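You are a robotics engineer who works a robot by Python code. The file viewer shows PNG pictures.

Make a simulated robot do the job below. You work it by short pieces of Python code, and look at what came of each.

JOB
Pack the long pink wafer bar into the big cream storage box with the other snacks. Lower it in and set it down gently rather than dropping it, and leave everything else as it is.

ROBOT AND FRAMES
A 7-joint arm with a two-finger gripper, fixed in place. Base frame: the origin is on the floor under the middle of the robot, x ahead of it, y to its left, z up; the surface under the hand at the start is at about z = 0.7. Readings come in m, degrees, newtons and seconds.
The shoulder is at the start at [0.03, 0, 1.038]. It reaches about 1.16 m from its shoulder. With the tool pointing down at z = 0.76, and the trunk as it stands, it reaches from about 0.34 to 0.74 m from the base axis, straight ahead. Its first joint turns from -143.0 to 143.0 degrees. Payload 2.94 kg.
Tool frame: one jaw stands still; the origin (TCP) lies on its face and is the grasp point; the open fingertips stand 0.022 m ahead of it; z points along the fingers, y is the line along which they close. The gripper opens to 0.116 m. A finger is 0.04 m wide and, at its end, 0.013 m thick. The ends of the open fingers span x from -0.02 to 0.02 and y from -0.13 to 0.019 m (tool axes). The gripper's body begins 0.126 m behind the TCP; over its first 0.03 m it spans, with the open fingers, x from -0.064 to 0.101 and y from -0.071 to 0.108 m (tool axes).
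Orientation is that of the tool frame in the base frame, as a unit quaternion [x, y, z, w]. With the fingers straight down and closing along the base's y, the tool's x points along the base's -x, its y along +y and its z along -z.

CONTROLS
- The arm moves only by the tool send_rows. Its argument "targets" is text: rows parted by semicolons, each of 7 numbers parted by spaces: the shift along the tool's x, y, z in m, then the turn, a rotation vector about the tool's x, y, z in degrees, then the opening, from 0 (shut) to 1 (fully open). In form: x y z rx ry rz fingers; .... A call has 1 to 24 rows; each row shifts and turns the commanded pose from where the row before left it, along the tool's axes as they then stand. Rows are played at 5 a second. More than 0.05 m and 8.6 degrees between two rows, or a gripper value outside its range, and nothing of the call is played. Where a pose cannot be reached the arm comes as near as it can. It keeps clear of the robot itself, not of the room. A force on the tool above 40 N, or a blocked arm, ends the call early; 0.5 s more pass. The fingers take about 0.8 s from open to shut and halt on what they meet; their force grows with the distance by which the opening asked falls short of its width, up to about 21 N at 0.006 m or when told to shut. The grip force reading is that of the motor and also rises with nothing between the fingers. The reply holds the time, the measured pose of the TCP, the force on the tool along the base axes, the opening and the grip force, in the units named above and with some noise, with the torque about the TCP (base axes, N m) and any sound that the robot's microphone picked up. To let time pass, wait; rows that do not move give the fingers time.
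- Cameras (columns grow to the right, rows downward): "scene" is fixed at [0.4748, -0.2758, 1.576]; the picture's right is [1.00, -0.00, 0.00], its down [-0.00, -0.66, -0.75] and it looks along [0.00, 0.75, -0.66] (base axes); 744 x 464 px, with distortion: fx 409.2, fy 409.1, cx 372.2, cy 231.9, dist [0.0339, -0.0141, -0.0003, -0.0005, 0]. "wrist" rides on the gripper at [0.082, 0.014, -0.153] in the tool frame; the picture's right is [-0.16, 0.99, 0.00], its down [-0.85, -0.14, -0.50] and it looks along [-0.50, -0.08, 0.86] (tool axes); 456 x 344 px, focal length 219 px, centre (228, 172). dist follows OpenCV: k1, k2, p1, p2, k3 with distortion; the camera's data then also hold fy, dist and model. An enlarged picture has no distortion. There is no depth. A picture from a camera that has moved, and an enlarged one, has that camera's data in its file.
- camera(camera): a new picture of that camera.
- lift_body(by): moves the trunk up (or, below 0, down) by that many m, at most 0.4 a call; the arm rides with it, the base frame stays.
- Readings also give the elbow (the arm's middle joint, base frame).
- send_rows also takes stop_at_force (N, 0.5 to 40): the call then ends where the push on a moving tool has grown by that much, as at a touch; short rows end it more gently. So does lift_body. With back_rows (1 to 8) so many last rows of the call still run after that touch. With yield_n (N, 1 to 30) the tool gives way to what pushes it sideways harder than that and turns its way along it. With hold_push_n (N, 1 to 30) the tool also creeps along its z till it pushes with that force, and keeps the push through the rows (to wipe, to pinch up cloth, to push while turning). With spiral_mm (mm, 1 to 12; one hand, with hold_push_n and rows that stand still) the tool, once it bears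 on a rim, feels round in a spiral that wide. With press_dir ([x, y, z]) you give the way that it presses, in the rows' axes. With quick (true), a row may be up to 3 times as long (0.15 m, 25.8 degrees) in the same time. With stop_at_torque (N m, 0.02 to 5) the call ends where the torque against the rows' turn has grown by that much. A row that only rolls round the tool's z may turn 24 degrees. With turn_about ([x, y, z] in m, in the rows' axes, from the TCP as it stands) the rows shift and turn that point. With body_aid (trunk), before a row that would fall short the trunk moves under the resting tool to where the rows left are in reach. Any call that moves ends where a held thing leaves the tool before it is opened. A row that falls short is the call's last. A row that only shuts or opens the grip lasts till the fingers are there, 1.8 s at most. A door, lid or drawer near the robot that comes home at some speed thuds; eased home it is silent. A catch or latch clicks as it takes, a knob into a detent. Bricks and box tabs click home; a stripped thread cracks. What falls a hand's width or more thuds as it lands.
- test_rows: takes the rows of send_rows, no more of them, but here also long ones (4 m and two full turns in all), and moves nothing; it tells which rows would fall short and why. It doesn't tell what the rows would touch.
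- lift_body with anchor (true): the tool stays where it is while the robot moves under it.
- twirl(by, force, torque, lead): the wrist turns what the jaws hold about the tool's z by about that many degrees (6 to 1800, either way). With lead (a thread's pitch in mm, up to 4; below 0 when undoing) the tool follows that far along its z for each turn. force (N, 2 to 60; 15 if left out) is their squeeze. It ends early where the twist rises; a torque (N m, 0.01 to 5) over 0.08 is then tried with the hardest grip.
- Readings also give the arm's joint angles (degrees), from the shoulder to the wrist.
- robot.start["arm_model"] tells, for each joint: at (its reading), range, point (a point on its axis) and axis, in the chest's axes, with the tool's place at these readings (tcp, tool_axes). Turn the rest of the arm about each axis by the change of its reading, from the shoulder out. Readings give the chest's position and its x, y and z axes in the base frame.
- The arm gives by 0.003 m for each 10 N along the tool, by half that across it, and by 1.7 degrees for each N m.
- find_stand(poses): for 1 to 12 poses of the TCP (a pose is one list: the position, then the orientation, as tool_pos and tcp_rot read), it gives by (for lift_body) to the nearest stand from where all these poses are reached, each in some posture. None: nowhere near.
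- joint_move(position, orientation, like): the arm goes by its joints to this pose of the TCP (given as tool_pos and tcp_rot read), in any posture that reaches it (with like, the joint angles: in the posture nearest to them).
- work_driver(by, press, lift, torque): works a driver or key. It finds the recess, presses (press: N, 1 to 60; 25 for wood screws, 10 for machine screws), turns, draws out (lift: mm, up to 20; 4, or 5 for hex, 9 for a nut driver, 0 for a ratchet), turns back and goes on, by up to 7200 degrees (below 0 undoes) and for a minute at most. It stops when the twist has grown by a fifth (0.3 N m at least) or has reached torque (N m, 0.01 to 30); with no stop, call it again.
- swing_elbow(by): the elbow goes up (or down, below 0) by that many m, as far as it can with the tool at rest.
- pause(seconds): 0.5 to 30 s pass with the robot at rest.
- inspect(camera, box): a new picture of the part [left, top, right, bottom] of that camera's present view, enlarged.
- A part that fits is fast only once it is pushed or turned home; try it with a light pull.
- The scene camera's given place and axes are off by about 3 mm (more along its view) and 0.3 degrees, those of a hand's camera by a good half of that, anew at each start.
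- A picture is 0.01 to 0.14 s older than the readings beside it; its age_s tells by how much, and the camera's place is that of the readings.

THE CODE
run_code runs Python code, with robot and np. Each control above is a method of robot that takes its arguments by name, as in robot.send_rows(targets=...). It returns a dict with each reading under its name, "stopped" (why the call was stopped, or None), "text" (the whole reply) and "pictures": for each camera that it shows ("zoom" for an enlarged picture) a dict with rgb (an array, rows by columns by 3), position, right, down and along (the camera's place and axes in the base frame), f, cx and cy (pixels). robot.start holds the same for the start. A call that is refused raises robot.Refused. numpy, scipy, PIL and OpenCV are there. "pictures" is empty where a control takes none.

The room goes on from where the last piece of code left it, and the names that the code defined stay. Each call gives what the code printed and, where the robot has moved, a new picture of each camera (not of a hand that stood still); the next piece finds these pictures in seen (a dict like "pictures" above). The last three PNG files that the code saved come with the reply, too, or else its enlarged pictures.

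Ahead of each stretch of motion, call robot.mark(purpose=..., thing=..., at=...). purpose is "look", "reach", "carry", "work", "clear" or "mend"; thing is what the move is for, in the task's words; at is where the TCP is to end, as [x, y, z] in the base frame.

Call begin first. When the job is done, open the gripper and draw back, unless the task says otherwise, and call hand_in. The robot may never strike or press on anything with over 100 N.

Request:
begin()

```text
The code runs in /workdir/runs/start0.
time: 0.0
tool_pos: [0.1439, 0.4656, 1.1301]
tcp_rot: [0.0, 1.0, -0.001, 0.0]
wrist_force: [1.5, 0.4, 0.5]
torque: [0.03, 0.01, 0.0]
width: 0.1158
grip_force: 0.0
joint angles: [-79.4, 6.9, 2.9, 21.2, -5.5, 24.9, 78.8]
elbow: [0.105, 0.2639, 1.5343]
trunk travel left (down, up): [-0.216, 0.274]
chest position: [0.0007, 0.0016, 1.1211]
chest axes: [[1.0, 0.0004, -0.0006], [-0.0004, 1.0, -0.0016], [0.0006, 0.0016, 1.0]]
at 0 s; pictures: scene, wrist
```

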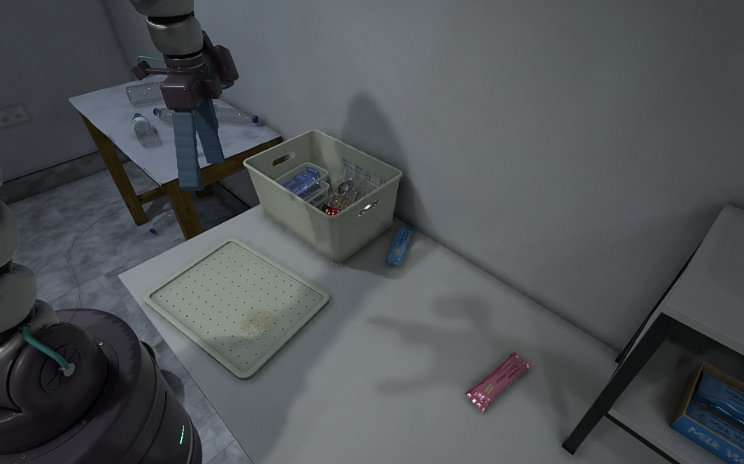

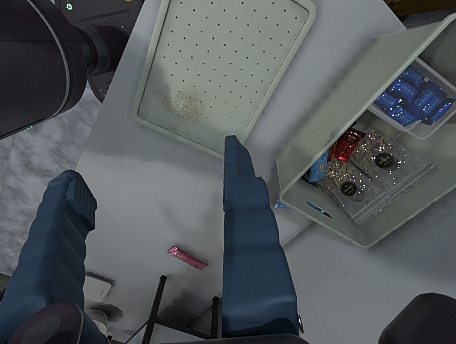

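```python
import numpy as np, cv2
from PIL import Image
print(robot.start.keys())
for k,v in robot.start.items():
    if k!='pictures' and k!='text': print(k,v)
for c,p in robot.start['pictures'].items():
    print(c,{k:v for k,v in p.items() if k!='rgb'})
z1=robot.inspect(camera='scene',box=[440,330,560,425])
z2=robot.inspect(camera='scene',box=[230,110,430,280])
z3=robot.inspect(camera='wrist',box=[256,20,456,260])
for z in (z1,z2,z3):
    p=z['pictures']['zoom']; print(p['rgb'].shape,{k:v for k,v in p.items() if k!='rgb'})
```

```text
dict_keys(['stopped', 'text', 'time', 'tool_pos', 'tcp_rot', 'wrist_force', 'torque', 'width', 'grip_force', 'joint angles', 'elbow', 'trunk travel left (down, up)', 'chest position', 'chest axes', 'pictures', 'arm_model'])
stopped None
time 0.0
tool_pos [0.1439, 0.4656, 1.1301]
tcp_rot [0.0, 1.0, -0.001, 0.0]
wrist_force [1.5, 0.4, 0.5]
torque [0.03, 0.01, 0.0]
width 0.1158
grip_force 0.0
joint angles [-79.4, 6.9, 2.9, 21.2, -5.5, 24.9, 78.8]
elbow [0.105, 0.2639, 1.5343]
trunk travel left (down, up) [-0.216, 0.274]
chest position [0.0007, 0.0016, 1.1211]
chest axes [[1.0, 0.0004, -0.0006], [-0.0004, 1.0, -0.0016], [0.0006, 0.0016, 1.0]]
arm_model {'at': [-79.36, 6.93, 2.86, 21.15, -5.52, 24.85, 78.78], 'range': [[-141.0, 141.0], [-24.0, 37.0], [-36.0, 36.0], [-17.0, 37.0], [-164.0, 164.0], [-39.0, 39.0], [-172.0, 172.0]], 'point': [[0.0294, -0.0017, -0.084], [0.0338, 0.0221, 0.1349], [0.046, 0.0687, 0.2624], [0.1033, 0.2592, 0.414], [0.1161, 0.3237, 0.396], [0.1432, 0.4607, 0.2741], [0.1432, 0.4608, 0.2141]], 'axis': [[0.0006, 0.0016, -1.0], [-2.9485, 0.5537, -0.0007], [0.3455, 1.8389, -0.7064], [-3.8859, 0.8729, 0.3715], [0.1873, 0.9461, -0.2641], [-2.9429, 0.5827, 0.0005], [0.0003, 0.0023, -1.0]], 'slides': [False, False, False, False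, False, False, False], 'tcp': [0.1432, 0.4613, 0.0111], 'tool_axes': [[-1.0, -0.0004, -0.0003], [-0.0004, 1.0, 0.0023], [0.0003, 0.0023, -1.0]]}
scene {'position': array([ 0.4748, -0.2758,  1.576 ]), 'right': array([ 1.e+00, -5.e-04,  0.e+00]), 'down': array([-3.000e-04, -6.634e-01, -7.483e-01]), 'along': array([ 4.000e-04,  7.483e-01, -6.634e-01]), 'f': 409.2, 'cx': 372.2, 'cy': 231.9, 'fy': 409.1, 'dist': array([ 0.0339, -0.0141, -0.0003, -0.0005,  0.    ]), 'model': 'radial', 'age_s': 0.036}
wrist {'position': array([0.0624, 0.4797, 1.282 ]), 'right': array([1.650e-01, 9.863e-01, 2.000e-04]), 'down': array([ 0.8531, -0.1428,  0.5018]), 'along': array([ 0.495 , -0.0826, -0.8649]), 'f': 219.1, 'cx': 228.0, 'cy': 172.0, 'age_s': 0.033}
(462, 744, 3) {'position': array([ 0.4748, -0.2758,  1.576 ]), 'right': array([ 1.e+00, -5.e-04,  0.e+00]), 'down': array([-3.000e-04, -6.634e-01, -7.483e-01]), 'along': array([ 4.000e-04,  7.483e-01, -6.634e-01]), 'f': 2000.9, 'cx': -248.7, 'cy': -476.4, 'age_s': 0.036}
(462, 744, 3) {'position': array([ 0.4748, -0.2758,  1.576 ]), 'right': array([ 1.e+00, -5.e-04,  0.e+00]), 'down': array([-3.000e-04, -6.634e-01, -7.483e-01]), 'along': array([ 4.000e-04,  7.483e-01, -6.634e-01]), 'f': 1114.2, 'cx': 486.1, 'cy': 330.7, 'age_s': 0.036}
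(344, 456, 3) {'position': array([0.0624, 0.4797, 1.282 ]), 'right': array([1.650e-01, 9.863e-01, 2.000e-04]), 'down': array([ 0.8531, -0.1428,  0.5018]), 'along': array([ 0.495 , -0.0826, -0.8649]), 'f': 314.1, 'cx': 129.2, 'cy': 217.9, 'age_s': 0.033}
at 0 s; pictures: 002_zoom.png, 003_zoom.png, 004_zoom.png
```

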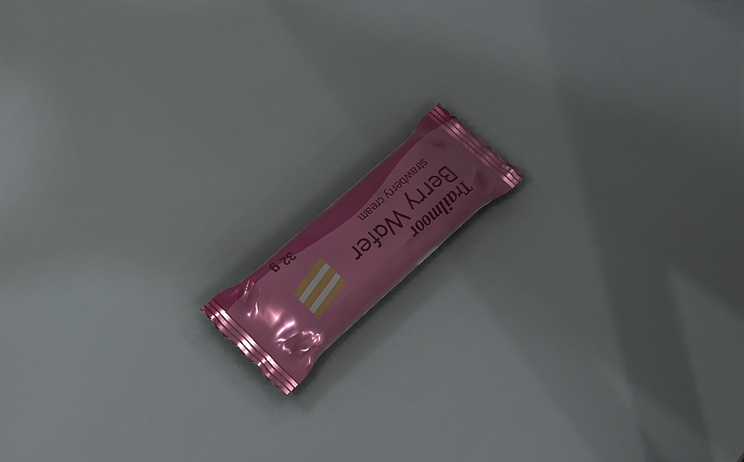

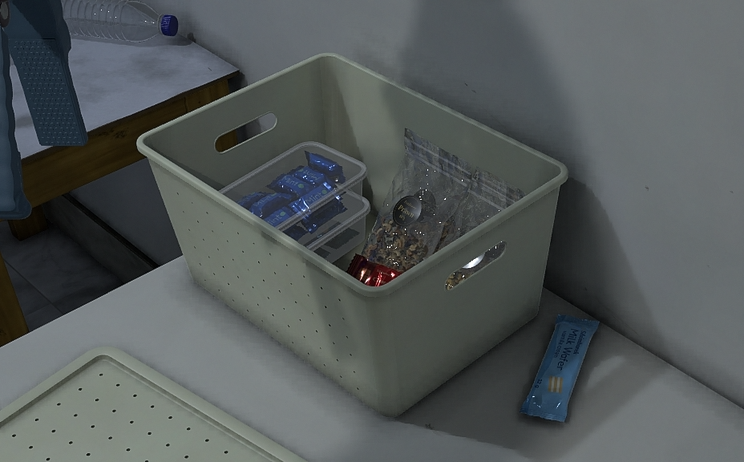

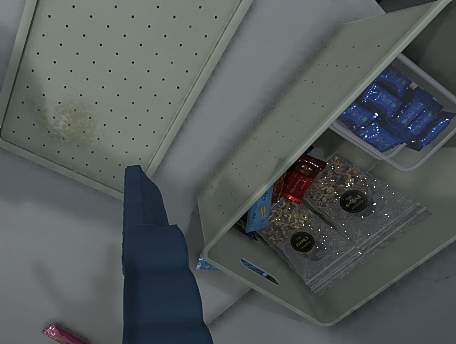

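```python
z4=robot.inspect(camera='wrist',box=[150,230,226,286])
z5=robot.inspect(camera='wrist',box=[290,100,456,226])
z6=robot.inspect(camera='scene',box=[270,150,394,227])
for z in (z4,z5,z6):
    p=z['pictures']['zoom']; print(p['rgb'].shape,{k:v for k,v in p.items() if k in('f','cx','cy')})
def up(z,name,s=2,g=0.75):
    a=z['pictures']['zoom']['rgb'] if 'pictures' in z else z['rgb']
    a=(255*(a/255.)**g).astype(np.uint8)
    Image.fromarray(a).resize((int(a.shape[1]*s),int(a.shape[0]*s)),Image.LANCZOS).save(name)
up(z4,'a.png');up(z5,'b.png');up(z6,'c.png',1.5)
```

```text
(344, 456, 3) {'f': 1314.9, 'cx': 468.0, 'cy': -344.0}
(344, 456, 3) {'f': 598.3, 'cx': -166.5, 'cy': 196.6}
(462, 744, 3) {'f': 2456.2, 'cx': 612.7, 'cy': 491.1}
at 0 s; pictures: a.png, b.png, c.png
```

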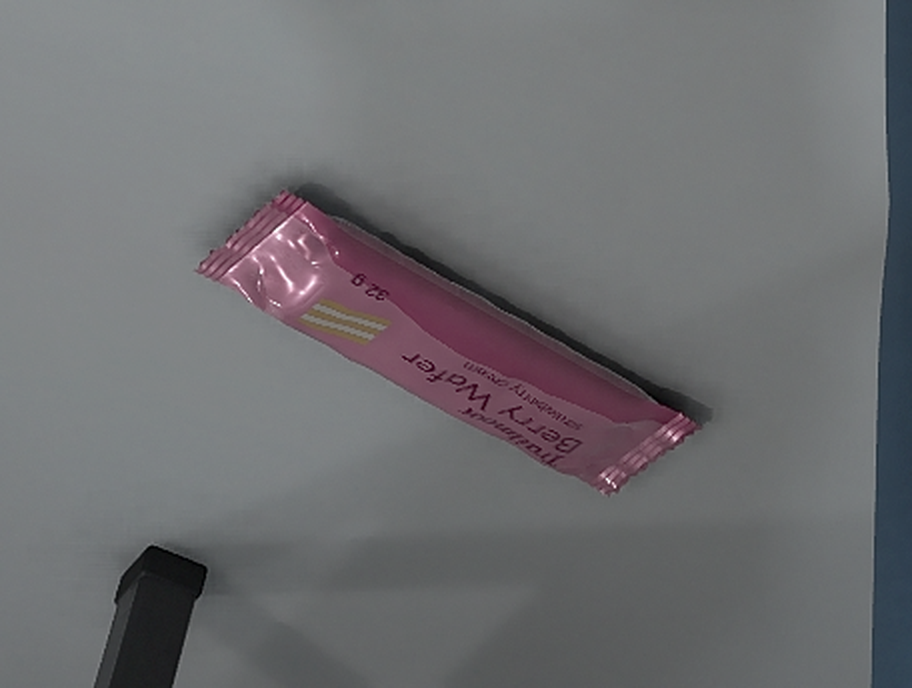

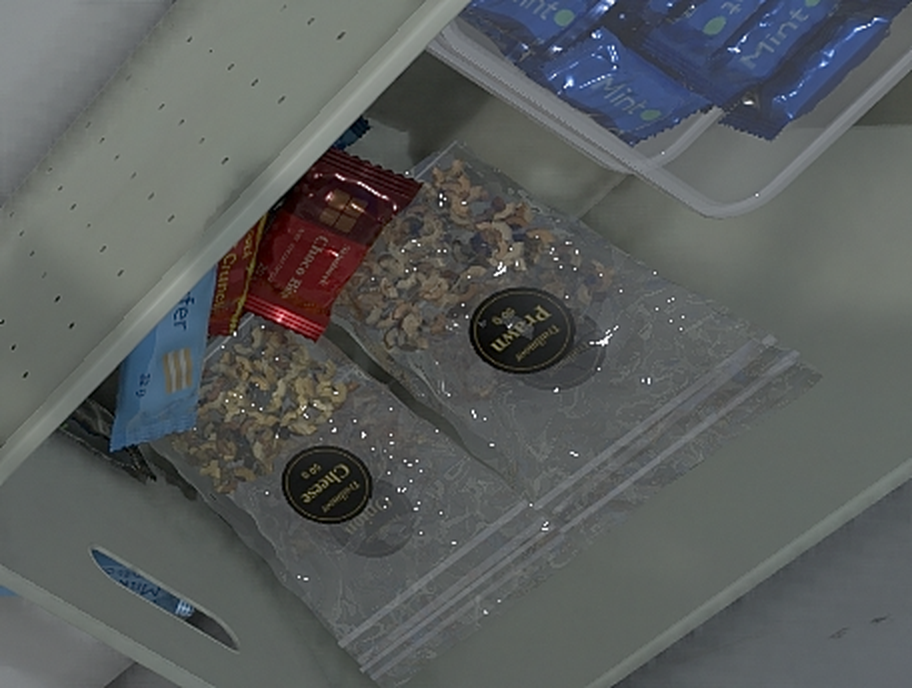

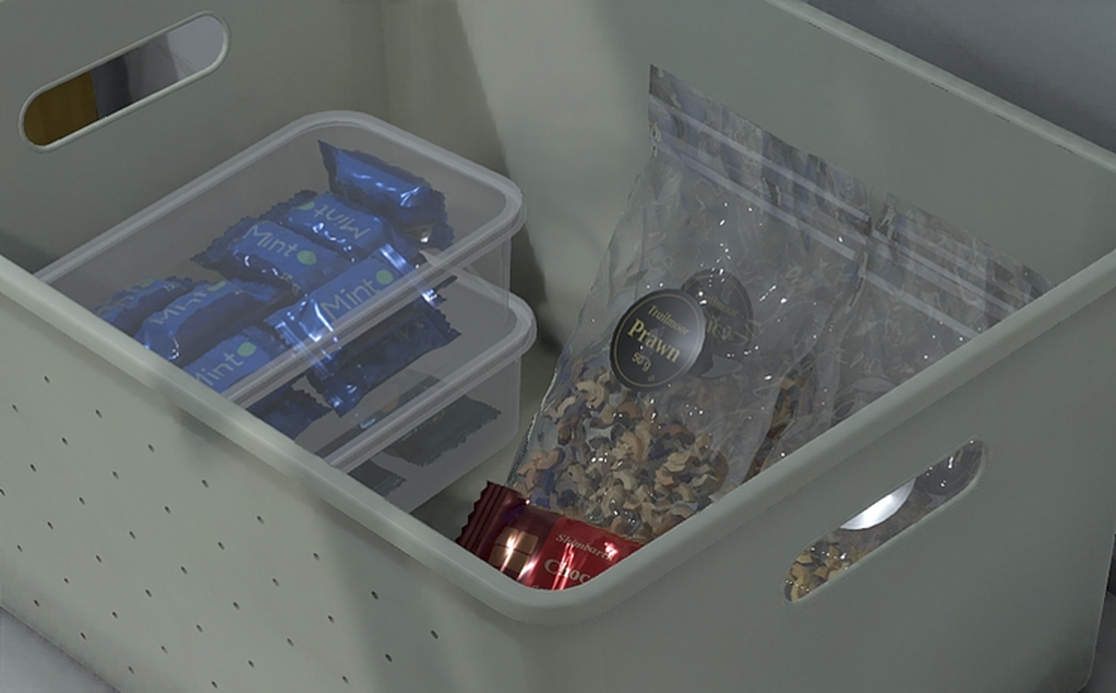

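```python
def Z(z): return z['pictures']['zoom']
def ray(p,u,v):
    if 'dist' in p and p['dist'] is not None:
        K=np.array([[p['f'],0,p['cx']],[0,p.get('fy',p['f']),p['cy']],[0,0,1]])
        x,y=cv2.undistortPoints(np.array([[[u,v]]],float),K,np.array(p['dist']))[0,0]
    else: x,y=(u-p['cx'])/p['f'],(v-p['cy'])/p['f']
    d=np.array(p['along'])+x*np.array(p['right'])+y*np.array(p['down'])
    return np.array(p['position']),d/np.linalg.norm(d)
def onz(p,u,v,z):
    o,d=ray(p,u,v); return o+d*(z-o[2])/d[2]
def tri(*obs):
    A=np.zeros((3,3));b=np.zeros(3);R=[]
    for p,u,v in obs:
        o,d=ray(p,u,v);M=np.eye(3)-np.outer(d,d);A+=M;b+=M@o;R.append((o,M))
    x=np.linalg.solve(A,b)
    return x,[round(float(np.linalg.norm(M@(x-o))),4) for o,M in R]
def proj(p,X):
    d=np.array(X)-p['position'];x,y,z=d@p['right'],d@p['down'],d@p['along']
    if 'dist' in p:
        K=np.array([[p['f'],0,p['cx']],[0,p.get('fy',p['f']),p['cy']],[0,0,1]])
        return cv2.projectPoints(np.array([[x,y,z]],float),np.zeros(3),np.zeros(3),K,np.array(p['dist']))[0][0,0]
    return np.array([p['cx']+p['f']*x/z,p['cy']+p['f']*y/z])
np.set_printoptions(precision=4,suppress=True)
S=Z(z1);W=Z(z4)
C=[]
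for a,b in [((201,309),(286,188)),((289,394),(194,271)),((438,102),(699,424)),((523,178),(610,495))]:
    x,e=tri((S,*a),(W,b[0]/2,b[1]/2));C.append(x);print(x,e)
C=np.array(C);print(C.mean(0), np.linalg.norm(C[0]-C[1]),np.linalg.norm(C[2]-C[3]),np.linalg.norm(C[0]-C[2]))
print('logo',tri((S,320,288),(W,345/2,321/2)))
print('32g',tri((S,283,262),(W,371/2,287/2)))
S2=Z(z2);W2=Z(z3)
print('rim near',tri((S2,372,292),(W2,205,254)))
print('rim right',tri((S2,566,173),(W2,326,324)))
print('bottom near',tri((S2,393,416),(W2,197,194)))
for n,uv in dict(left=(139,143),far=(327,55),right=(566,173),near=(372,292)).items():
    print(n,onz(S2,*uv,0.86))
S3=Z(z6);W3=Z(z5)
print('prawn',tri((S3,657/1.5,339/1.5),(W3,522/2,330/2)))
print('choc square',tri((S3,513/1.5,548/1.5),(W3,342/2,210/2)))
print('bag corner',tri((S3,652/1.5,65/1.5),(W3,822/2,376/2)))
print('tub corner',tri((S3,521/1.5,200/1.5),(W3,722/2,212/2)))
print('red corner',tri((S3,489/1.5,481/1.5),(W3,424/2,184/2)))
sc=robot.start['pictures']['scene'];wr=robot.start['pictures']['wrist']
print('lid',tri((sc,243,378),(wr,134,121)))
print('shelf leg',tri((sc,568,449),(W,162/2,570/2)))
```

```text
[0.6792 0.1688 0.701 ] [0.0017, 0.0017]
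[0.7109 0.1289 0.7018] [0.002, 0.002]
[0.8138 0.2745 0.7017] [0.0029, 0.0029]
[0.8458 0.2352 0.7001] [0.0015, 0.0015]
[0.7624 0.2019 0.7011] 0.05100911487516263 0.05074430749825751 0.17116865059805406
logo (array([0.7331, 0.1745, 0.7094]), [0.0017, 0.0017])
32g (array([0.7188, 0.1871, 0.7094]), [0.0017, 0.0017])
rim near (array([0.3657, 0.5465, 0.8959]), [0.0006, 0.0006])
rim right (array([0.5626, 0.7551, 0.8916]), [0.0018, 0.0018])
bottom near (array([0.3701, 0.5744, 0.6932]), [0.0043, 0.0043])
left [0.0603 0.8704 0.86  ]
far [0.2617 1.0904 0.86  ]
right [0.5675 0.8058 0.86  ]
near [0.3602 0.5907 0.86  ]
prawn (array([0.3785, 0.8302, 0.7883]), [0.0017, 0.0017])
choc square (array([0.3271, 0.7662, 0.7412]), [0.0022, 0.0022])
bag corner (array([0.3762, 0.9057, 0.858 ]), [0.0017, 0.0017])
tub corner (array([0.3242, 0.8929, 0.8056]), [0.0033, 0.0033])
red corner (array([0.3165, 0.799 , 0.7472]), [0.0015, 0.0015])
lid (array([0.1886, 0.2033, 0.7132]), [0.0053, 0.0053])
shelf leg (array([0.8727, 0.0609, 0.689 ]), [0.0005, 0.0005])
at 0 s; pictures: none, as the robot has not moved
```

```python
from scipy.spatial.transform import Rotation as Rot, Slerp
for n,uv in dict(left=(139,143),far=(327,55),right=(566,173),near=(372,292)).items():
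    print(n,onz(S2,*uv,0.894))
def Rdown(yaw_y):
    a=np.radians(yaw_y);y=np.array([np.cos(a),np.sin(a),0]);z=np.array([0,0,-1.]);return Rot.from_matrix(np.c_[np.cross(y,z),y,z])
Rg=Rdown(128.2);Rp=Rdown(46.7)
bar=np.array([0.7624,0.2019,0.701])
pg=bar+Rg.apply([0,0.026,0]);pg[2]=0.717
near=np.array([0.3657,0.5465,0]);U=np.array([np.cos(np.radians(46.7)),np.sin(np.radians(46.7)),0]);V=np.array([-U[1],U[0],0])
pp=near+0.115*U+0.14*V+[0,0,0.755]
print(pg,pp)
P=lambda p,R:[float(x) for x in list(p)+list(R.as_quat())]
for name,ps in dict(g=[P(pg,Rg)],gup=[P(pg+[0,0,0.12],Rg)],p=[P(pp,Rp)],pup=[P(pp+[0,0,0.22],Rp)],all=[P(pg,Rg),P(pg+[0,0,0.12],Rg),P(pp,Rp),P(pp+[0,0,0.22],Rp)]).items():
    r=robot.find_stand(poses=ps);print(name,r['text'])
print('shelf back leg',onz(sc,618,361,0.692))
for z in (0.95,1.0,1.05,1.1): print(z,onz(sc,661,312,z))
z7=robot.inspect(camera='scene',box=[110,20,290,200]);up(z7,'a.png',1.5,0.6)
z8=robot.inspect(camera='scene',box=[150,110,250,200]);up(z8,'b.png',1.5,0.6)
up(wr,'c.png',2,0.6)
```

```text
left [0.08  0.816 0.894]
far [0.2718 1.0255 0.894 ]
right [0.5631 0.7545 0.894 ]
near [0.3657 0.5496 0.894 ]
[0.7463 0.2223 0.717 ] [0.3427 0.7262 0.755 ]
g by: None
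gup by: None
p by: None
pup by: None
all by: None
shelf back leg [1.0605 0.2574 0.692 ]
0.95 [1.0149 0.2042 0.95  ]
1.0 [0.9718 0.1658 1.    ]
1.05 [0.9286 0.1275 1.05  ]
1.1 [0.8855 0.0892 1.1   ]
at 0 s; pictures: scene, wrist, a.png, b.png, c.png
```

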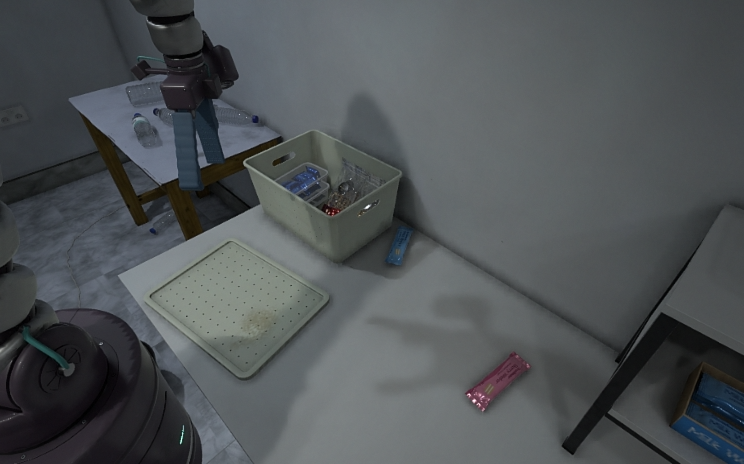

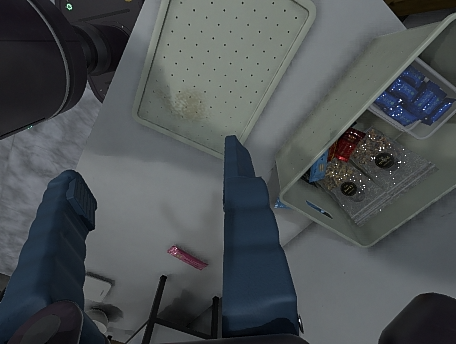

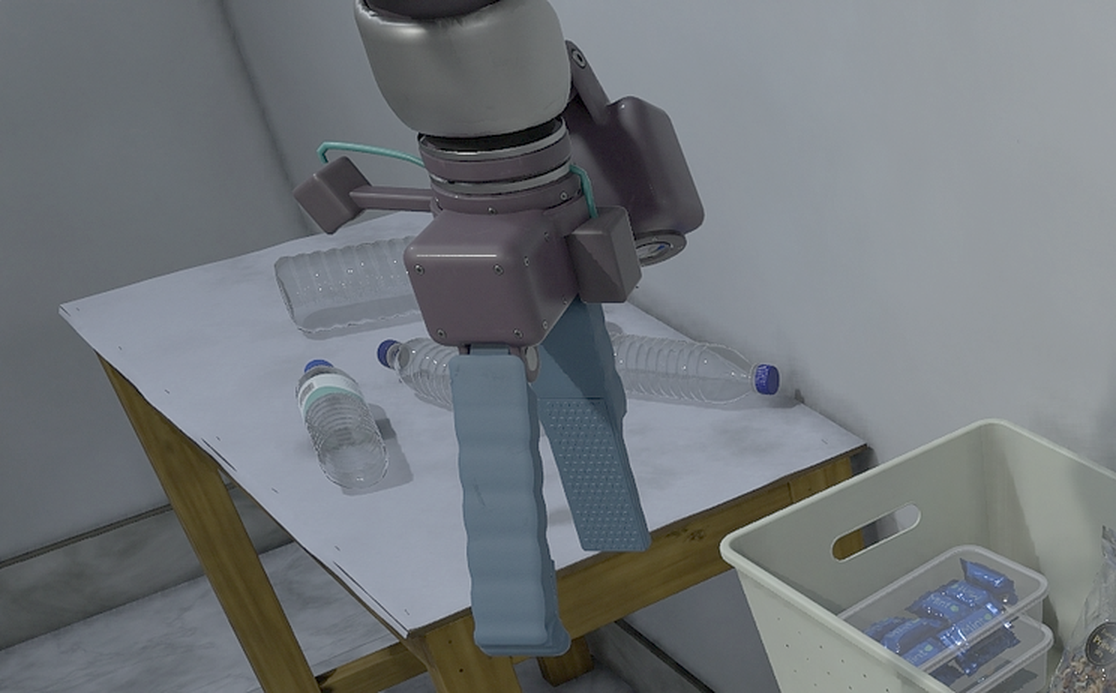

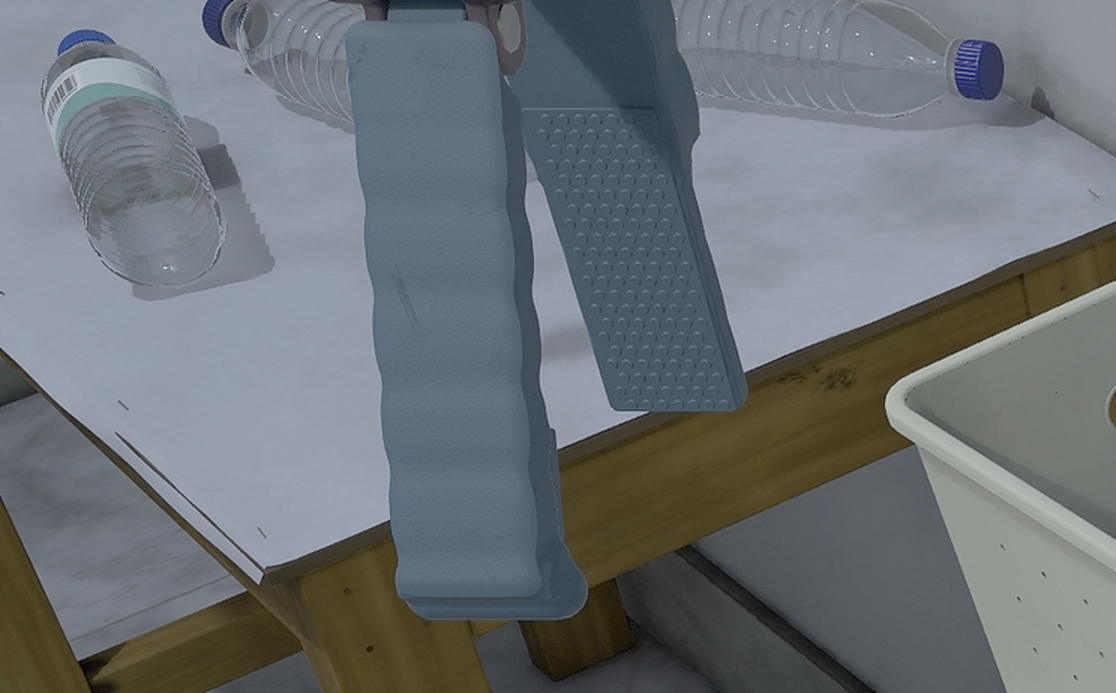

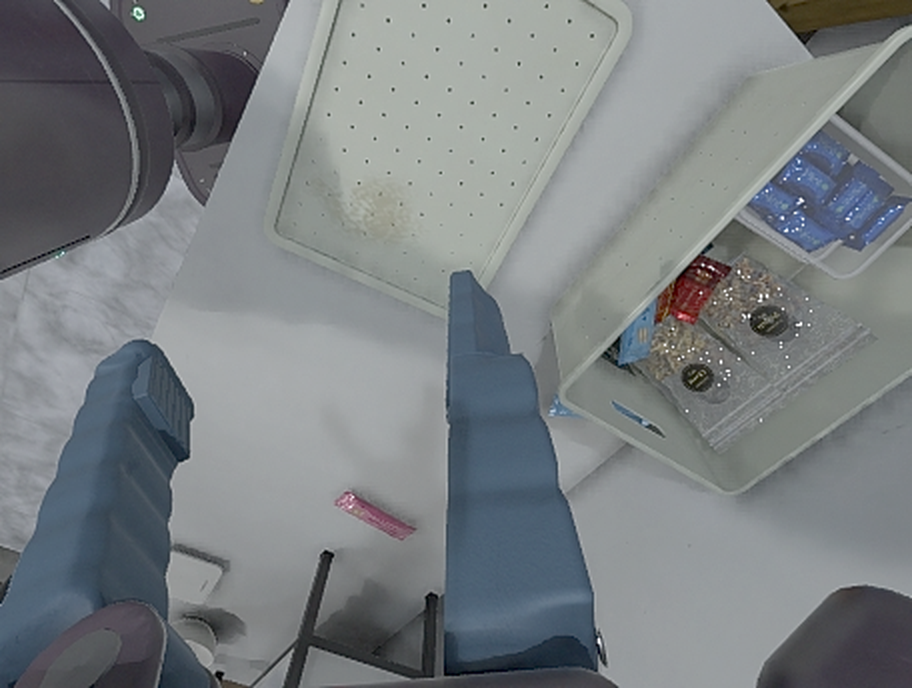

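```python
from scipy.optimize import least_squares
M=robot.start['arm_model']
q0=np.array(M['at']);pts=np.array(M['point']);axs=np.array(M['axis']);rng=np.array(M['range'])
chest0=np.array(robot.start['chest position']);CA=np.array(robot.start['chest axes']).T
def fk(q,dz=0):
    R=np.eye(3);t=np.zeros(3);J=[]
    for i in range(7):
        J.append(R@pts[i]+t)
        Ri=Rot.from_rotvec(axs[i]*np.radians(q[i]-q0[i])).as_matrix()
        t=R@(pts[i]-Ri@pts[i])+t;R=R@Ri
    p=R@np.array(M['tcp'])+t;Rt=R@np.array(M['tool_axes']).T
    c=chest0+[0,0,dz]
    return c+CA@p,Rot.from_matrix(CA@Rt),np.array(J)@CA.T+c
def ik(p,R,dz=0,qi=None):
    def f(q):
        a,b,_=fk(q,dz);return np.r_[a-p,0.3*(b*R.inv()).as_rotvec(),1e-5*(q[2])]
    qi=q0.copy() if qi is None else np.array(qi)
    s=least_squares(f,np.clip(qi,rng[:,0]+.01,rng[:,1]-.01),bounds=(rng[:,0],rng[:,1]))
    return s.x,np.linalg.norm(s.fun[:6])
print(fk(q0)[0])
for lean in (0,4,8,12,16):
    R=Rg*Rot.from_euler('y',-lean,degrees=True)
    print('pick lean',lean,R.apply([0,0,1]),robot.find_stand(poses=[P(pg,R)])['text'],robot.find_stand(poses=[P(pg,R),P(pg+[0,0,.15],R)])['text'])
    for dz in (0,-0.1,-0.2):
        q,e=ik(pg,R,dz,[-15,20,0,10,0,25,-17]);print('   ',dz,q.round(1),round(e,4))
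for lean in (0,4,8,12,16):
    R=Rp*Rot.from_euler('x',-lean,degrees=True)
    print('place lean',lean,R.apply([0,0,1]),robot.find_stand(poses=[P(pp,R)])['text'],robot.find_stand(poses=[P(pp,R),P(pp+[0,0,.2],R)])['text'])
    for dz in (0,-0.1,-0.2):
        q,e=ik(pp,R,dz,[-65,20,0,10,0,25,110]);print('   ',dz,q.round(1),round(e,4))
```

```text
[0.1437 0.463  1.1314]
pick lean 0 [ 0.  0. -1.] by: None by: None
    0 [-18.5  30.8   0.6   0.4   0.   24.1 -20.9] 0.1229
    -0.1 [-18.4  28.1   0.6   0.4  -0.1  27.5 -21. ] 0.0967
    -0.2 [-18.4  25.4   0.6   0.4  -0.3  30.7 -21. ] 0.082
pick lean 4 [ 0.0548  0.0431 -0.9976] by: -0.1 by: None
    0 [-18.   31.    0.7   0.4   1.5  23.2 -21.8] 0.1118
    -0.1 [-18.   28.3   0.7   0.4   1.3  26.6 -21.6] 0.0847
    -0.2 [-17.9  25.4   0.7   0.4   1.1  29.9 -21.5] 0.0695
pick lean 8 [ 0.1094  0.0861 -0.9903] by: 0.0 by: 0.0
    0 [-17.5  31.2   0.9   0.4   3.   22.3 -22.8] 0.1011
    -0.1 [-17.5  28.4   0.9   0.4   2.8  25.8 -22.5] 0.073
    -0.2 [-17.4  25.6   0.9   0.4   2.6  29.1 -22.1] 0.0572
pick lean 12 [ 0.1634  0.1286 -0.9781] by: 0.0 by: 0.0
    0 [-17.   31.4   1.    0.4   4.8  21.3 -24. ] 0.0909
    -0.1 [-17.   28.6   1.    0.4   4.5  24.9 -23.5] 0.0617
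    -0.2 [-16.9  25.7   1.    0.4   4.2  28.3 -22.9] 0.0451
pick lean 16 [ 0.2166  0.1705 -0.9613] by: 0.0 by: 0.0
    0 [-16.5  31.6   1.1   0.4   6.7  20.3 -25.5] 0.0812
    -0.1 [-16.4  28.8   1.2   0.4   6.3  23.9 -24.7] 0.0507
    -0.2 [-16.4  25.8   1.2   0.4   5.9  27.4 -23.8] 0.0333
place lean 0 [ 0.  0. -1.] by: None by: None
    0 [-67.9  29.7   0.6   0.4  -0.   24.5 110. ] 0.1425
    -0.1 [-67.9  27.    0.6   0.4  -0.2  27.6 110. ] 0.1209
    -0.2 [-67.8  24.3   0.6   0.4  -0.3  30.6 110. ] 0.1104
place lean 4 [ 0.0478  0.0508 -0.9976] by: None by: None
    0 [-68.3  29.8   0.5   0.4  -1.3  23.6 110.7] 0.1313
    -0.1 [-68.3  27.2   0.5   0.4  -1.5  26.8 110.5] 0.1088
    -0.2 [-68.2  24.4   0.5   0.4  -1.6  29.8 110.3] 0.0979
place lean 8 [ 0.0954  0.1013 -0.9903] by: None by: None
    0 [-68.7  30.    0.4   0.4  -2.8  22.7 111.5] 0.1204
    -0.1 [-68.7  27.3   0.3   0.4  -2.9  25.9 111.2] 0.097
    -0.2 [-68.7  24.5   0.3   0.4  -3.   29.  110.8] 0.0855
place lean 12 [ 0.1426  0.1513 -0.9781] by: -0.1 by: None
    0 [-69.2  30.2   0.2   0.4  -4.3  21.8 112.5] 0.1099
    -0.1 [-69.1  27.5   0.2   0.4  -4.4  25.  112. ] 0.0855
    -0.2 [-69.1  24.7   0.2   0.4  -4.4  28.1 111.4] 0.0733
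place lean 16 [ 0.189   0.2006 -0.9613] by: 0.0 by: 0.0
    0 [-69.6  30.4   0.1   0.4  -6.1  20.8 113.7] 0.0998
    -0.1 [-69.6  27.7   0.1   0.4  -6.   24.1 113. ] 0.0743
    -0.2 [-69.6  24.8   0.    0.4  -6.   27.3 112.2] 0.0613
at 0 s; pictures: scene, wrist
```

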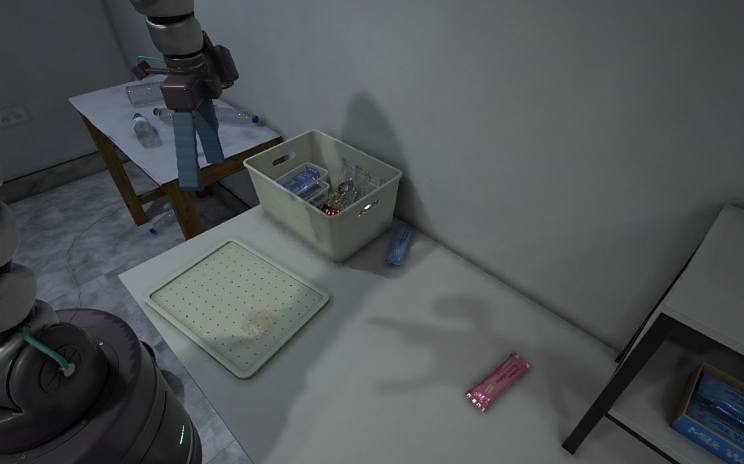

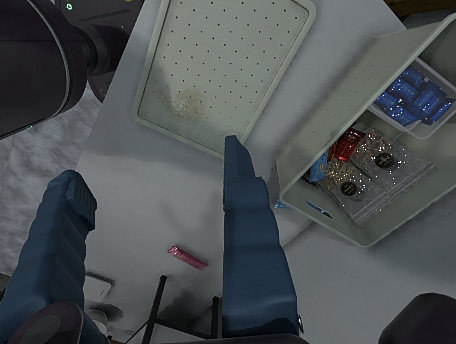

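```python
T0=np.array(robot.start['tool_pos']);R0=Rot.from_quat(robot.start['tcp_rot'])
def ontool(p,u,v,xt,T=T0,R=R0):
    o,d=ray(p,u,v);o=R.inv().apply(o-T);d=R.inv().apply(d);return o+d*(xt-o[0])/d[0]
for n,uv in dict(fix_tip_in=(452,272),fix_tip_out=(470,270),mov_tip=(145,340),mov_pad_front=(157,347),mov_pad_mid=(146,395),mov_out=(103,352),mov_out2=(30,520),mov_out3=(8,590)).items():
    print(n,ontool(wr,uv[0]/2,uv[1]/2,0.02))
print('pivot',ontool(wr,85/2,652/2,0.024))
for n,uv in dict(fix_tip_in=(735,410),mov_tip=(570,617),mov_pad=(587,590),mov_out=(540,596),mov_top=(492,25),padtop=(553,430)).items():
    print(n,ontool(Z(z8),uv[0]/1.5,uv[1]/1.5,-0.02))
print('pivot',ontool(Z(z8),511/1.5,27/1.5,-0.024))
# top view of the box in box axes
near=np.array([0.3657,0.5496,0])
def uvz(X): X=np.array(X);return np.array([(X-near)@U,(X-near)@V,X[2]])
def B(u,v,z): return near+u*U+v*V+[0,0,z]
for uv in [(200,185),(300,250),(450,245),(520,203),(450,115),(230,97)]:
    print('rim',uvz(onz(S2,*uv,0.894)))
for uv in [(130,357),(330,155),(440,35)]:
    print('rim inner wrist',uvz(onz(W3,uv[0]/2,uv[1]/2,0.894)))
for z in (0.72,0.74,0.76,0.78):
    a=onz(W3,110/2,449/2,z);b=onz(W3,197/2,428/2,z);c=onz(W3,218/2,262/2,z);print(z,np.linalg.norm(a-b),uvz(a),uvz(b),uvz(c))
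for uv in [(330,150),(424,184),(320,340),(245,308),(265,218),(455,143),(330,320),(160,445)]:
    print(uv,uvz(onz(W3,uv[0]/2,uv[1]/2,0.735)))
# bar body edges
for uv in [(300,232),(380,163),(410,275),(470,220),(340,338)]:
    print(uv,Rg.inv().apply(onz(S,*uv,0.704)-onz(S,363,246,0.701)))
print(onz(S,363,246,0.701),np.mean([onz(S,*a,0.701) for a in [(201,309),(289,394),(438,102),(523,178)]],0))
```

```text
fix_tip_in [0.02   0.0023 0.013 ]
fix_tip_out [0.02   0.0095 0.012 ]
mov_tip [ 0.02   -0.1157 -0.0072]
mov_pad_front [ 0.02   -0.1058 -0.0152]
mov_pad_mid [ 0.02   -0.0886 -0.0478]
mov_out [ 0.02   -0.1292 -0.0123]
mov_out2 [ 0.02   -0.0859 -0.0915]
mov_out3 [ 0.02   -0.0756 -0.1072]
pivot [ 0.024  -0.0474 -0.121 ]
fix_tip_in [-0.02   -0.0013  0.0184]
mov_tip [-0.02   -0.1276 -0.0032]
mov_pad [-0.02   -0.1151 -0.0022]
mov_out [-0.02   -0.1381 -0.0168]
mov_top [-0.02   -0.0741 -0.1277]
padtop [-0.02   -0.1063 -0.0418]
pivot [-0.024  -0.0738 -0.1271]
rim [-0.0049  0.2702  0.894 ]
rim [-0.0049  0.1017  0.894 ]
rim [ 0.1043 -0.0022  0.894 ]
rim [ 0.2074 -0.0045  0.894 ]
rim [0.2845 0.1759 0.894 ]
rim [0.1321 0.399  0.894 ]
rim inner wrist [-0.0004  0.0935  0.894 ]
rim inner wrist [0.0001 0.1866 0.894 ]
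rim inner wrist [-0.0019  0.2331  0.894 ]
0.72 0.04754250143488205 [0.1482 0.0095 0.72  ] [0.1783 0.0463 0.72  ] [0.1134 0.1228 0.72  ]
0.74 0.04585059746922787 [0.1337 0.0153 0.74  ] [0.1628 0.0508 0.74  ] [0.1001 0.1245 0.74  ]
0.76 0.04415869350357369 [0.1192 0.0211 0.76  ] [0.1472 0.0553 0.76  ] [0.0869 0.1263 0.76  ]
0.78 0.042466789537919505 [0.1047 0.027  0.78  ] [0.1316 0.0598 0.78  ] [0.0736 0.1281 0.78  ]
(330, 150) [0.1044 0.194  0.735 ]
(424, 184) [0.1551 0.2077 0.735 ]
(320, 340) [0.1798 0.1226 0.735 ]
(245, 308) [0.1338 0.1139 0.735 ]
(265, 218) [0.105  0.1532 0.735 ]
(455, 143) [0.1506 0.2291 0.735 ]
(330, 320) [0.175  0.1333 0.735 ]
(160, 445) [0.158  0.0308 0.735 ]
(300, 232) [ 0.0194  0.0222 -0.003 ]
(380, 163) [-0.0389  0.0219 -0.003 ]
(410, 275) [-0.0038 -0.0233 -0.003 ]
(470, 220) [-0.0484 -0.0234 -0.003 ]
(340, 338) [ 0.0453 -0.0228 -0.003 ]
[0.7616 0.2009 0.701 ] [0.7641 0.2036 0.701 ]
at 0 s; pictures: none, as the robot has not moved
```

```python
from scipy.interpolate import CubicSpline
def rows_from(poses,p,R):
    out=[]
    for p1,R1,g in poses:
        d=R.inv().apply(p1-p);rv=(R.inv()*R1).as_rotvec(degrees=True)
        out.append(list(d)+list(rv)+[g]);p,R=p1,R1
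    return np.array(out)
def txt(rows): return '; '.join(' '.join(f'{x:.5f}' for x in r) for r in rows)
def ease(n,a=0.25,b=0.25):
    t=(np.arange(n)+0.5)/n
    v=np.minimum(1,np.minimum(t/a if a else 1,(1-t)/b if b else 1))*np.ones(n);v=np.sin(v*np.pi/2)
    return np.cumsum(v)/v.sum()
def bez(ctrl,s):
    ctrl=np.array(ctrl);from math import comb
    n=len(ctrl)-1;t=np.linspace(0,1,400)
    c=sum(comb(n,k)*((1-t)**(n-k)*t**k)[:,None]*ctrl[k] for k in range(n+1))
    L=np.r_[0,np.cumsum(np.linalg.norm(np.diff(c,axis=0),axis=1))];L/=L[-1]
    return np.array([np.interp(s,L,c[:,i]) for i in range(3)]).T
def path(ctrl,Ra,Rb,ga,gb,n,a=.25,b=.25,r0=0,r1=1):
    s=ease(n,a,b);ps=bez(ctrl,s);sl=Slerp([0,1],Rot.concatenate([Ra,Rb]))
    w=np.clip((s-r0)/(r1-r0),0,1)
    return [(ps[i],sl(w[i]),ga+(gb-ga)*w[i]) for i in range(n)]
def show(r):
    print({k:r.get(k) for k in ('stopped','time','tool_pos','tcp_rot','wrist_force','torque','width','grip_force','joint angles','elbow','trunk travel left (down, up)')})
    return np.array(r['tool_pos']),Rot.from_quat(r['tcp_rot'])
for lean in (5,6,7,8):
    R=Rg*Rot.from_euler('y',-lean,degrees=True)
    g=pg+Rg.apply([0.005,0,0]);pre=g+R.apply([0,0,-0.09])
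    print(lean,robot.test_rows(targets=txt(rows_from([(pre,R,.65),(g,R,.65)],T0,R0)))['text'])
R=Rg*Rot.from_euler('y',-7,degrees=True);pre=g+R.apply([0,0,-0.09])
for lx,ly in [(14,0),(16,0),(18,0),(20,0),(16,-7),(18,-7),(20,-7),(22,-7)]:
    R2=Rp*Rot.from_euler('x',-lx,degrees=True)*Rot.from_euler('y',ly,degrees=True)
    p2=B(0.13,0.135,0.76)
    print(lx,ly,robot.test_rows(targets=txt(rows_from([(pre,R,.65),(np.array([.6,.4,1.0]),R,0),(B(0.10,0.135,0.97),R2,0),(p2,R2,0)],T0,R0)))['text'], robot.find_stand(poses=[P(p2,R2)])['text'])
```

```text
5 would fall short: row 2 (row 2: joint 2 at its end (1 is at the shoulder); short by 0.011 m and 0.0 degrees; the last pose is in reach with the trunk moved by -0.05 m; with body_aid the robot looks for a place from which the rows are in reach)
6 every row is in reach
7 every row is in reach
8 every row is in reach
14 0 would fall short: row 4 (row 4: the arm can't take that pose from this posture; short by 0.033 m and 0.0 degrees; no clear posture reaches the last pose from here; it does with the tool turned by [10.0, 11.0, 4.0] degrees about the base axes; with body_aid the robot looks for a place from which the rows are in reach) by: None
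16 0 every row is in reach by: -0.1
18 0 every row is in reach by: 0.0
20 0 every row is in reach by: 0.0
16 -7 would fall short: row 4 (row 4: the arm can't take that pose from this posture; short by 0.063 m and 0.0 degrees; no clear posture reaches the last pose from here; it does with the tool turned by [10.0, 10.0, 4.0] degrees about the base axes; with body_aid the robot looks for a place from which the rows are in reach) by: None
18 -7 would fall short: row 4 (row 4: joint 2 at its end (1 is at the shoulder); short by 0.025 m and 0.0 degrees; the last pose is in reach with the trunk moved by -0.1 m; with body_aid the robot looks for a place from which the rows are in reach) by: -0.1
20 -7 every row is in reach by: -0.1
22 -7 every row is in reach by: 0.0
at 0 s; pictures: scene, wrist
```

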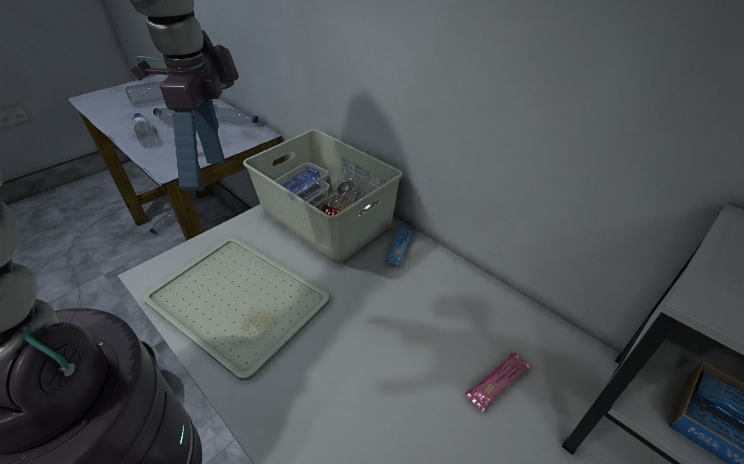

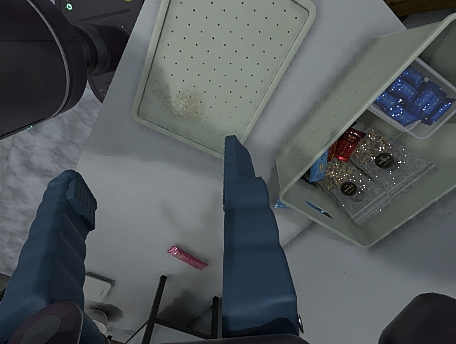

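```python
RG=Rg*Rot.from_euler('y',-7,degrees=True)
g=pg+Rg.apply([0.004,0,0]);pre=g+RG.apply([0,0,-0.08])
ps=path([T0,T0+[0.25,-0.06,-0.03],pre+RG.apply([0,0,-0.2])+[-0.04,0.015,0],pre],R0,RG,1.0,0.62,24,a=.2,b=.3,r1=0.9)
rows=rows_from(ps,T0,R0)
print(np.linalg.norm(rows[:,:3],axis=1).max(),np.linalg.norm(rows[:,3:6],axis=1).max())
t=robot.test_rows(targets=txt(rows))['text'];print(t)
if 'every row' in t:
    robot.mark(purpose='reach',thing='long pink wafer bar',at=[float(x) for x in g])
    r=robot.send_rows(targets=txt(rows));T,R=show(r);print(pre,(R.inv()*RG).as_rotvec(degrees=True))
```

```text
0.03868220754578348 2.1936450583329044
every row is in reach
{'stopped': None, 'time': 6.1, 'tool_pos': [0.7344, 0.2136, 0.7967], 'tcp_rot': [-0.327, 0.943, 0.021, 0.057], 'wrist_force': [0.3, -0.7, -0.3], 'torque': [0.0, 0.02, 0.0], 'width': 0.0736, 'grip_force': 0.0, 'joint angles': [-39.3, 31.8, 16.2, 0.7, 6.8, 25.5, -32.3], 'elbow': [0.49, 0.1635, 1.1721], 'trunk travel left (down, up)': [-0.216, 0.274]}
[0.7355 0.2138 0.7964] [ 0.1394 -0.0357  0.0411]
at 6 s; pictures: scene, wrist
```

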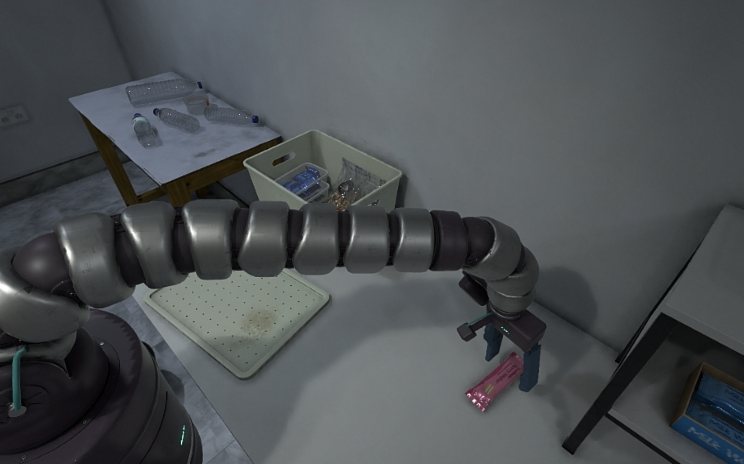

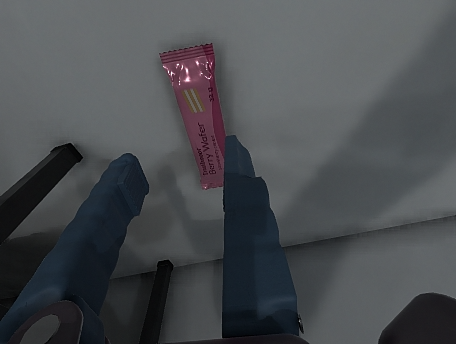

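```python
w1=seen['wrist']
z9=robot.inspect(camera='wrist',box=[90,30,316,200]);up(z9,'a.png',2.5,0.6)
z10=robot.inspect(camera='scene',box=[440,270,570,420]);up(z10,'b.png',1.5,0.6)
print({k:v for k,v in Z(z9).items() if k!='rgb'})
```

```text
{'position': array([0.6483, 0.1643, 0.9379]), 'right': array([-0.4805,  0.8767,  0.0224]), 'down': array([0.7079, 0.3727, 0.6   ]), 'along': array([ 0.5177,  0.3042, -0.7997]), 'f': 442.2, 'cx': 278.4, 'cy': 287.0, 'age_s': 0.044}
at 6 s; pictures: a.png, b.png
```

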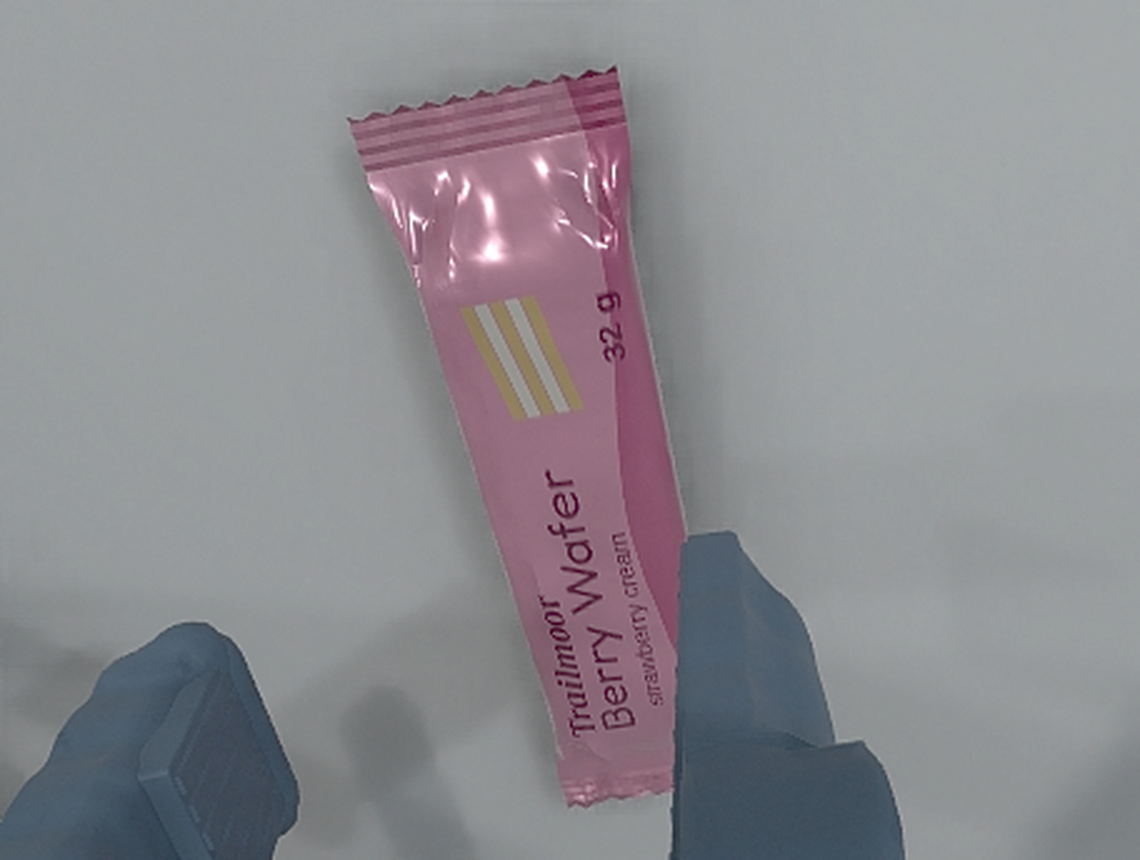

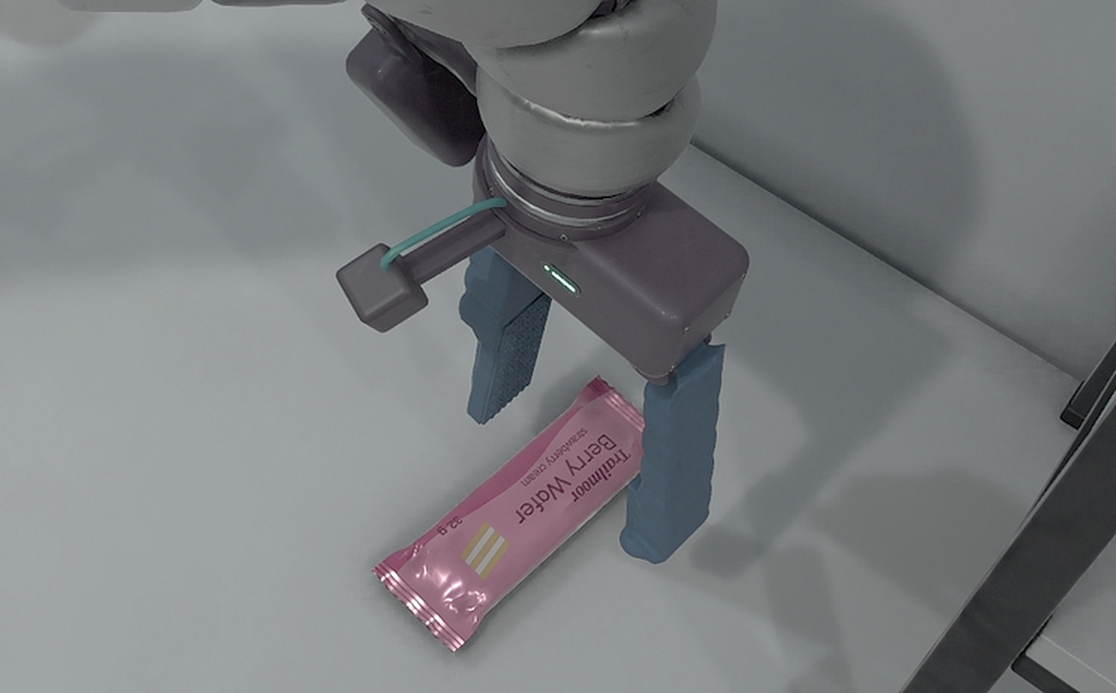

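```python
W9=Z(z9);k=2.5
for a,b,c in [((201,309),(286,188),(617,66)),((289,394),(194,271),(347,117)),((523,178),(610,495),(567,806)),((320,288),(345,321),(522,358))]:
    print(tri((S,*a),(W9,c[0]/k,c[1]/k)),tri((W,b[0]/2,b[1]/2),(W9,c[0]/k,c[1]/k)))
for c in [(617,66),(347,117),(567,806),(640,290),(686,520),(423,300),(480,520),(540,700)]:
    print(c,Rg.inv().apply(onz(W9,c[0]/k,c[1]/k,0.702)-bar))
for n,c in dict(fix_in=(686,536),fix_out=(735,532),mov=(200,623),padfront=(225,650)).items(): print(n,ontool(W9,c[0]/k,c[1]/k,0.02,T,R))
x,e=tri((Z(z10),481/1.5,423/1.5),(W9,686/k,536/k));print('fixed tip',R.inv().apply(x-T),e)
x,e=tri((Z(z10),640/1.5,558/1.5),(W9,200/k,623/k));print('mov tip',R.inv().apply(x-T),e)
print('leg',tri((w1,165,262),(sc,620,361)), tri((w1,165,262),(wr,432/2,595/2)),tri((w1,76,150),(wr,328/2,552/2)))
```

```text
(array([0.6774, 0.1682, 0.7054]), [0.002, 0.002]) (array([0.6759, 0.1689, 0.7022]), [0.0001, 0.0001])
(array([0.709 , 0.1283, 0.706 ]), [0.0023, 0.0023]) (array([0.7077, 0.1283, 0.7024]), [0.0005, 0.0005])
(array([0.8478, 0.2375, 0.6989]), [0.0003, 0.0003]) (array([0.8436, 0.2358, 0.702 ]), [0.0016, 0.0016])
(array([0.7326, 0.1748, 0.7106]), [0.0015, 0.0015]) (array([0.7311, 0.1743, 0.7096]), [0.0004, 0.0004])
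(617, 66) [ 0.0885  0.0275 -0.001 ]
(347, 117) [ 0.0888 -0.0243 -0.001 ]
(567, 806) [-0.0868 -0.024  -0.001 ]
(640, 290) [ 0.0484  0.0239 -0.001 ]
(686, 520) [-0.0049  0.0243 -0.001 ]
(423, 300) [ 0.0541 -0.0207 -0.001 ]
(480, 520) [ 0.0036 -0.0232 -0.001 ]
(540, 700) [-0.0495 -0.0223 -0.001 ]
fix_in [0.02   0.0031 0.0104]
fix_out [0.02   0.0108 0.0087]
mov [ 0.02   -0.0746  0.0064]
padfront [ 0.02   -0.0656 -0.0061]
fixed tip [0.0103 0.0012 0.0327] [0.0014, 0.0014]
mov tip [ 0.0096 -0.0879  0.0288] [0.0018, 0.0018]
leg (array([1.0638, 0.2553, 0.6931]), [0.0012, 0.0012]) (array([1.0659, 0.255 , 0.6892]), [0.0015, 0.0015]) (array([0.8684, 0.0664, 0.6898]), [0.0015, 0.0015])
at 6 s; pictures: none, as the robot has not moved
```

```python
g=bar+Rg.apply([0.004,0.027,0]);g[2]=0.7185
g1=g+RG.apply([0,0,-0.014])
rows=rows_from(path([T,g1],R,RG,.62,.62,6,a=.3,b=.4),T,R)
print(robot.test_rows(targets=txt(rows_from([(g,RG,.62)],T,R)))['text'])
r=robot.send_rows(targets=txt(rows));T,R=show(r)
rows=rows_from(path([T,g],R,RG,.62,.62,4,a=0,b=.4),T,R)
r=robot.send_rows(targets=txt(rows),stop_at_force=3);T,R=show(r);print(g)
z11=robot.inspect(camera='wrist',box=[110,50,310,220]);up(z11,'a.png',2.2,0.6)
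z12=robot.inspect(camera='scene',box=[445,335,555,420]);up(z12,'b.png',1.5,0.6)
```

```text
every row is in reach
{'stopped': None, 'time': 7.7, 'tool_pos': [0.7426, 0.2205, 0.7324], 'tcp_rot': [-0.327, 0.943, 0.021, 0.058], 'wrist_force': [-0.4, -0.3, -0.2], 'torque': [0.03, -0.01, 0.0], 'width': 0.0736, 'grip_force': 0.0, 'joint angles': [-25.5, 33.8, 6.6, 0.4, 5.9, 23.7, -27.1], 'elbow': [0.508, 0.1494, 1.1232], 'trunk travel left (down, up)': [-0.216, 0.274]}
{'stopped': "stopped in row 4: the force on the tool changed by as much as was asked; the commanded pose now lies on the row's line, as far along as the tool got", 'time': 9.1, 'tool_pos': [0.744, 0.2195, 0.7233], 'tcp_rot': [-0.327, 0.943, 0.019, 0.056], 'wrist_force': [0.0, -0.7, 0.1], 'torque': [0.0, -0.02, -0.03], 'width': 0.0736, 'grip_force': 0.1, 'joint angles': [-22.8, 34.1, 4.7, 0.1, 5.0, 23.6, -25.9], 'elbow': [0.5089, 0.1483, 1.1165], 'trunk travel left (down, up)': [-0.215, 0.275]}
[0.7426 0.2206 0.7185]
at 9 s; pictures: scene, wrist, a.png, b.png
```

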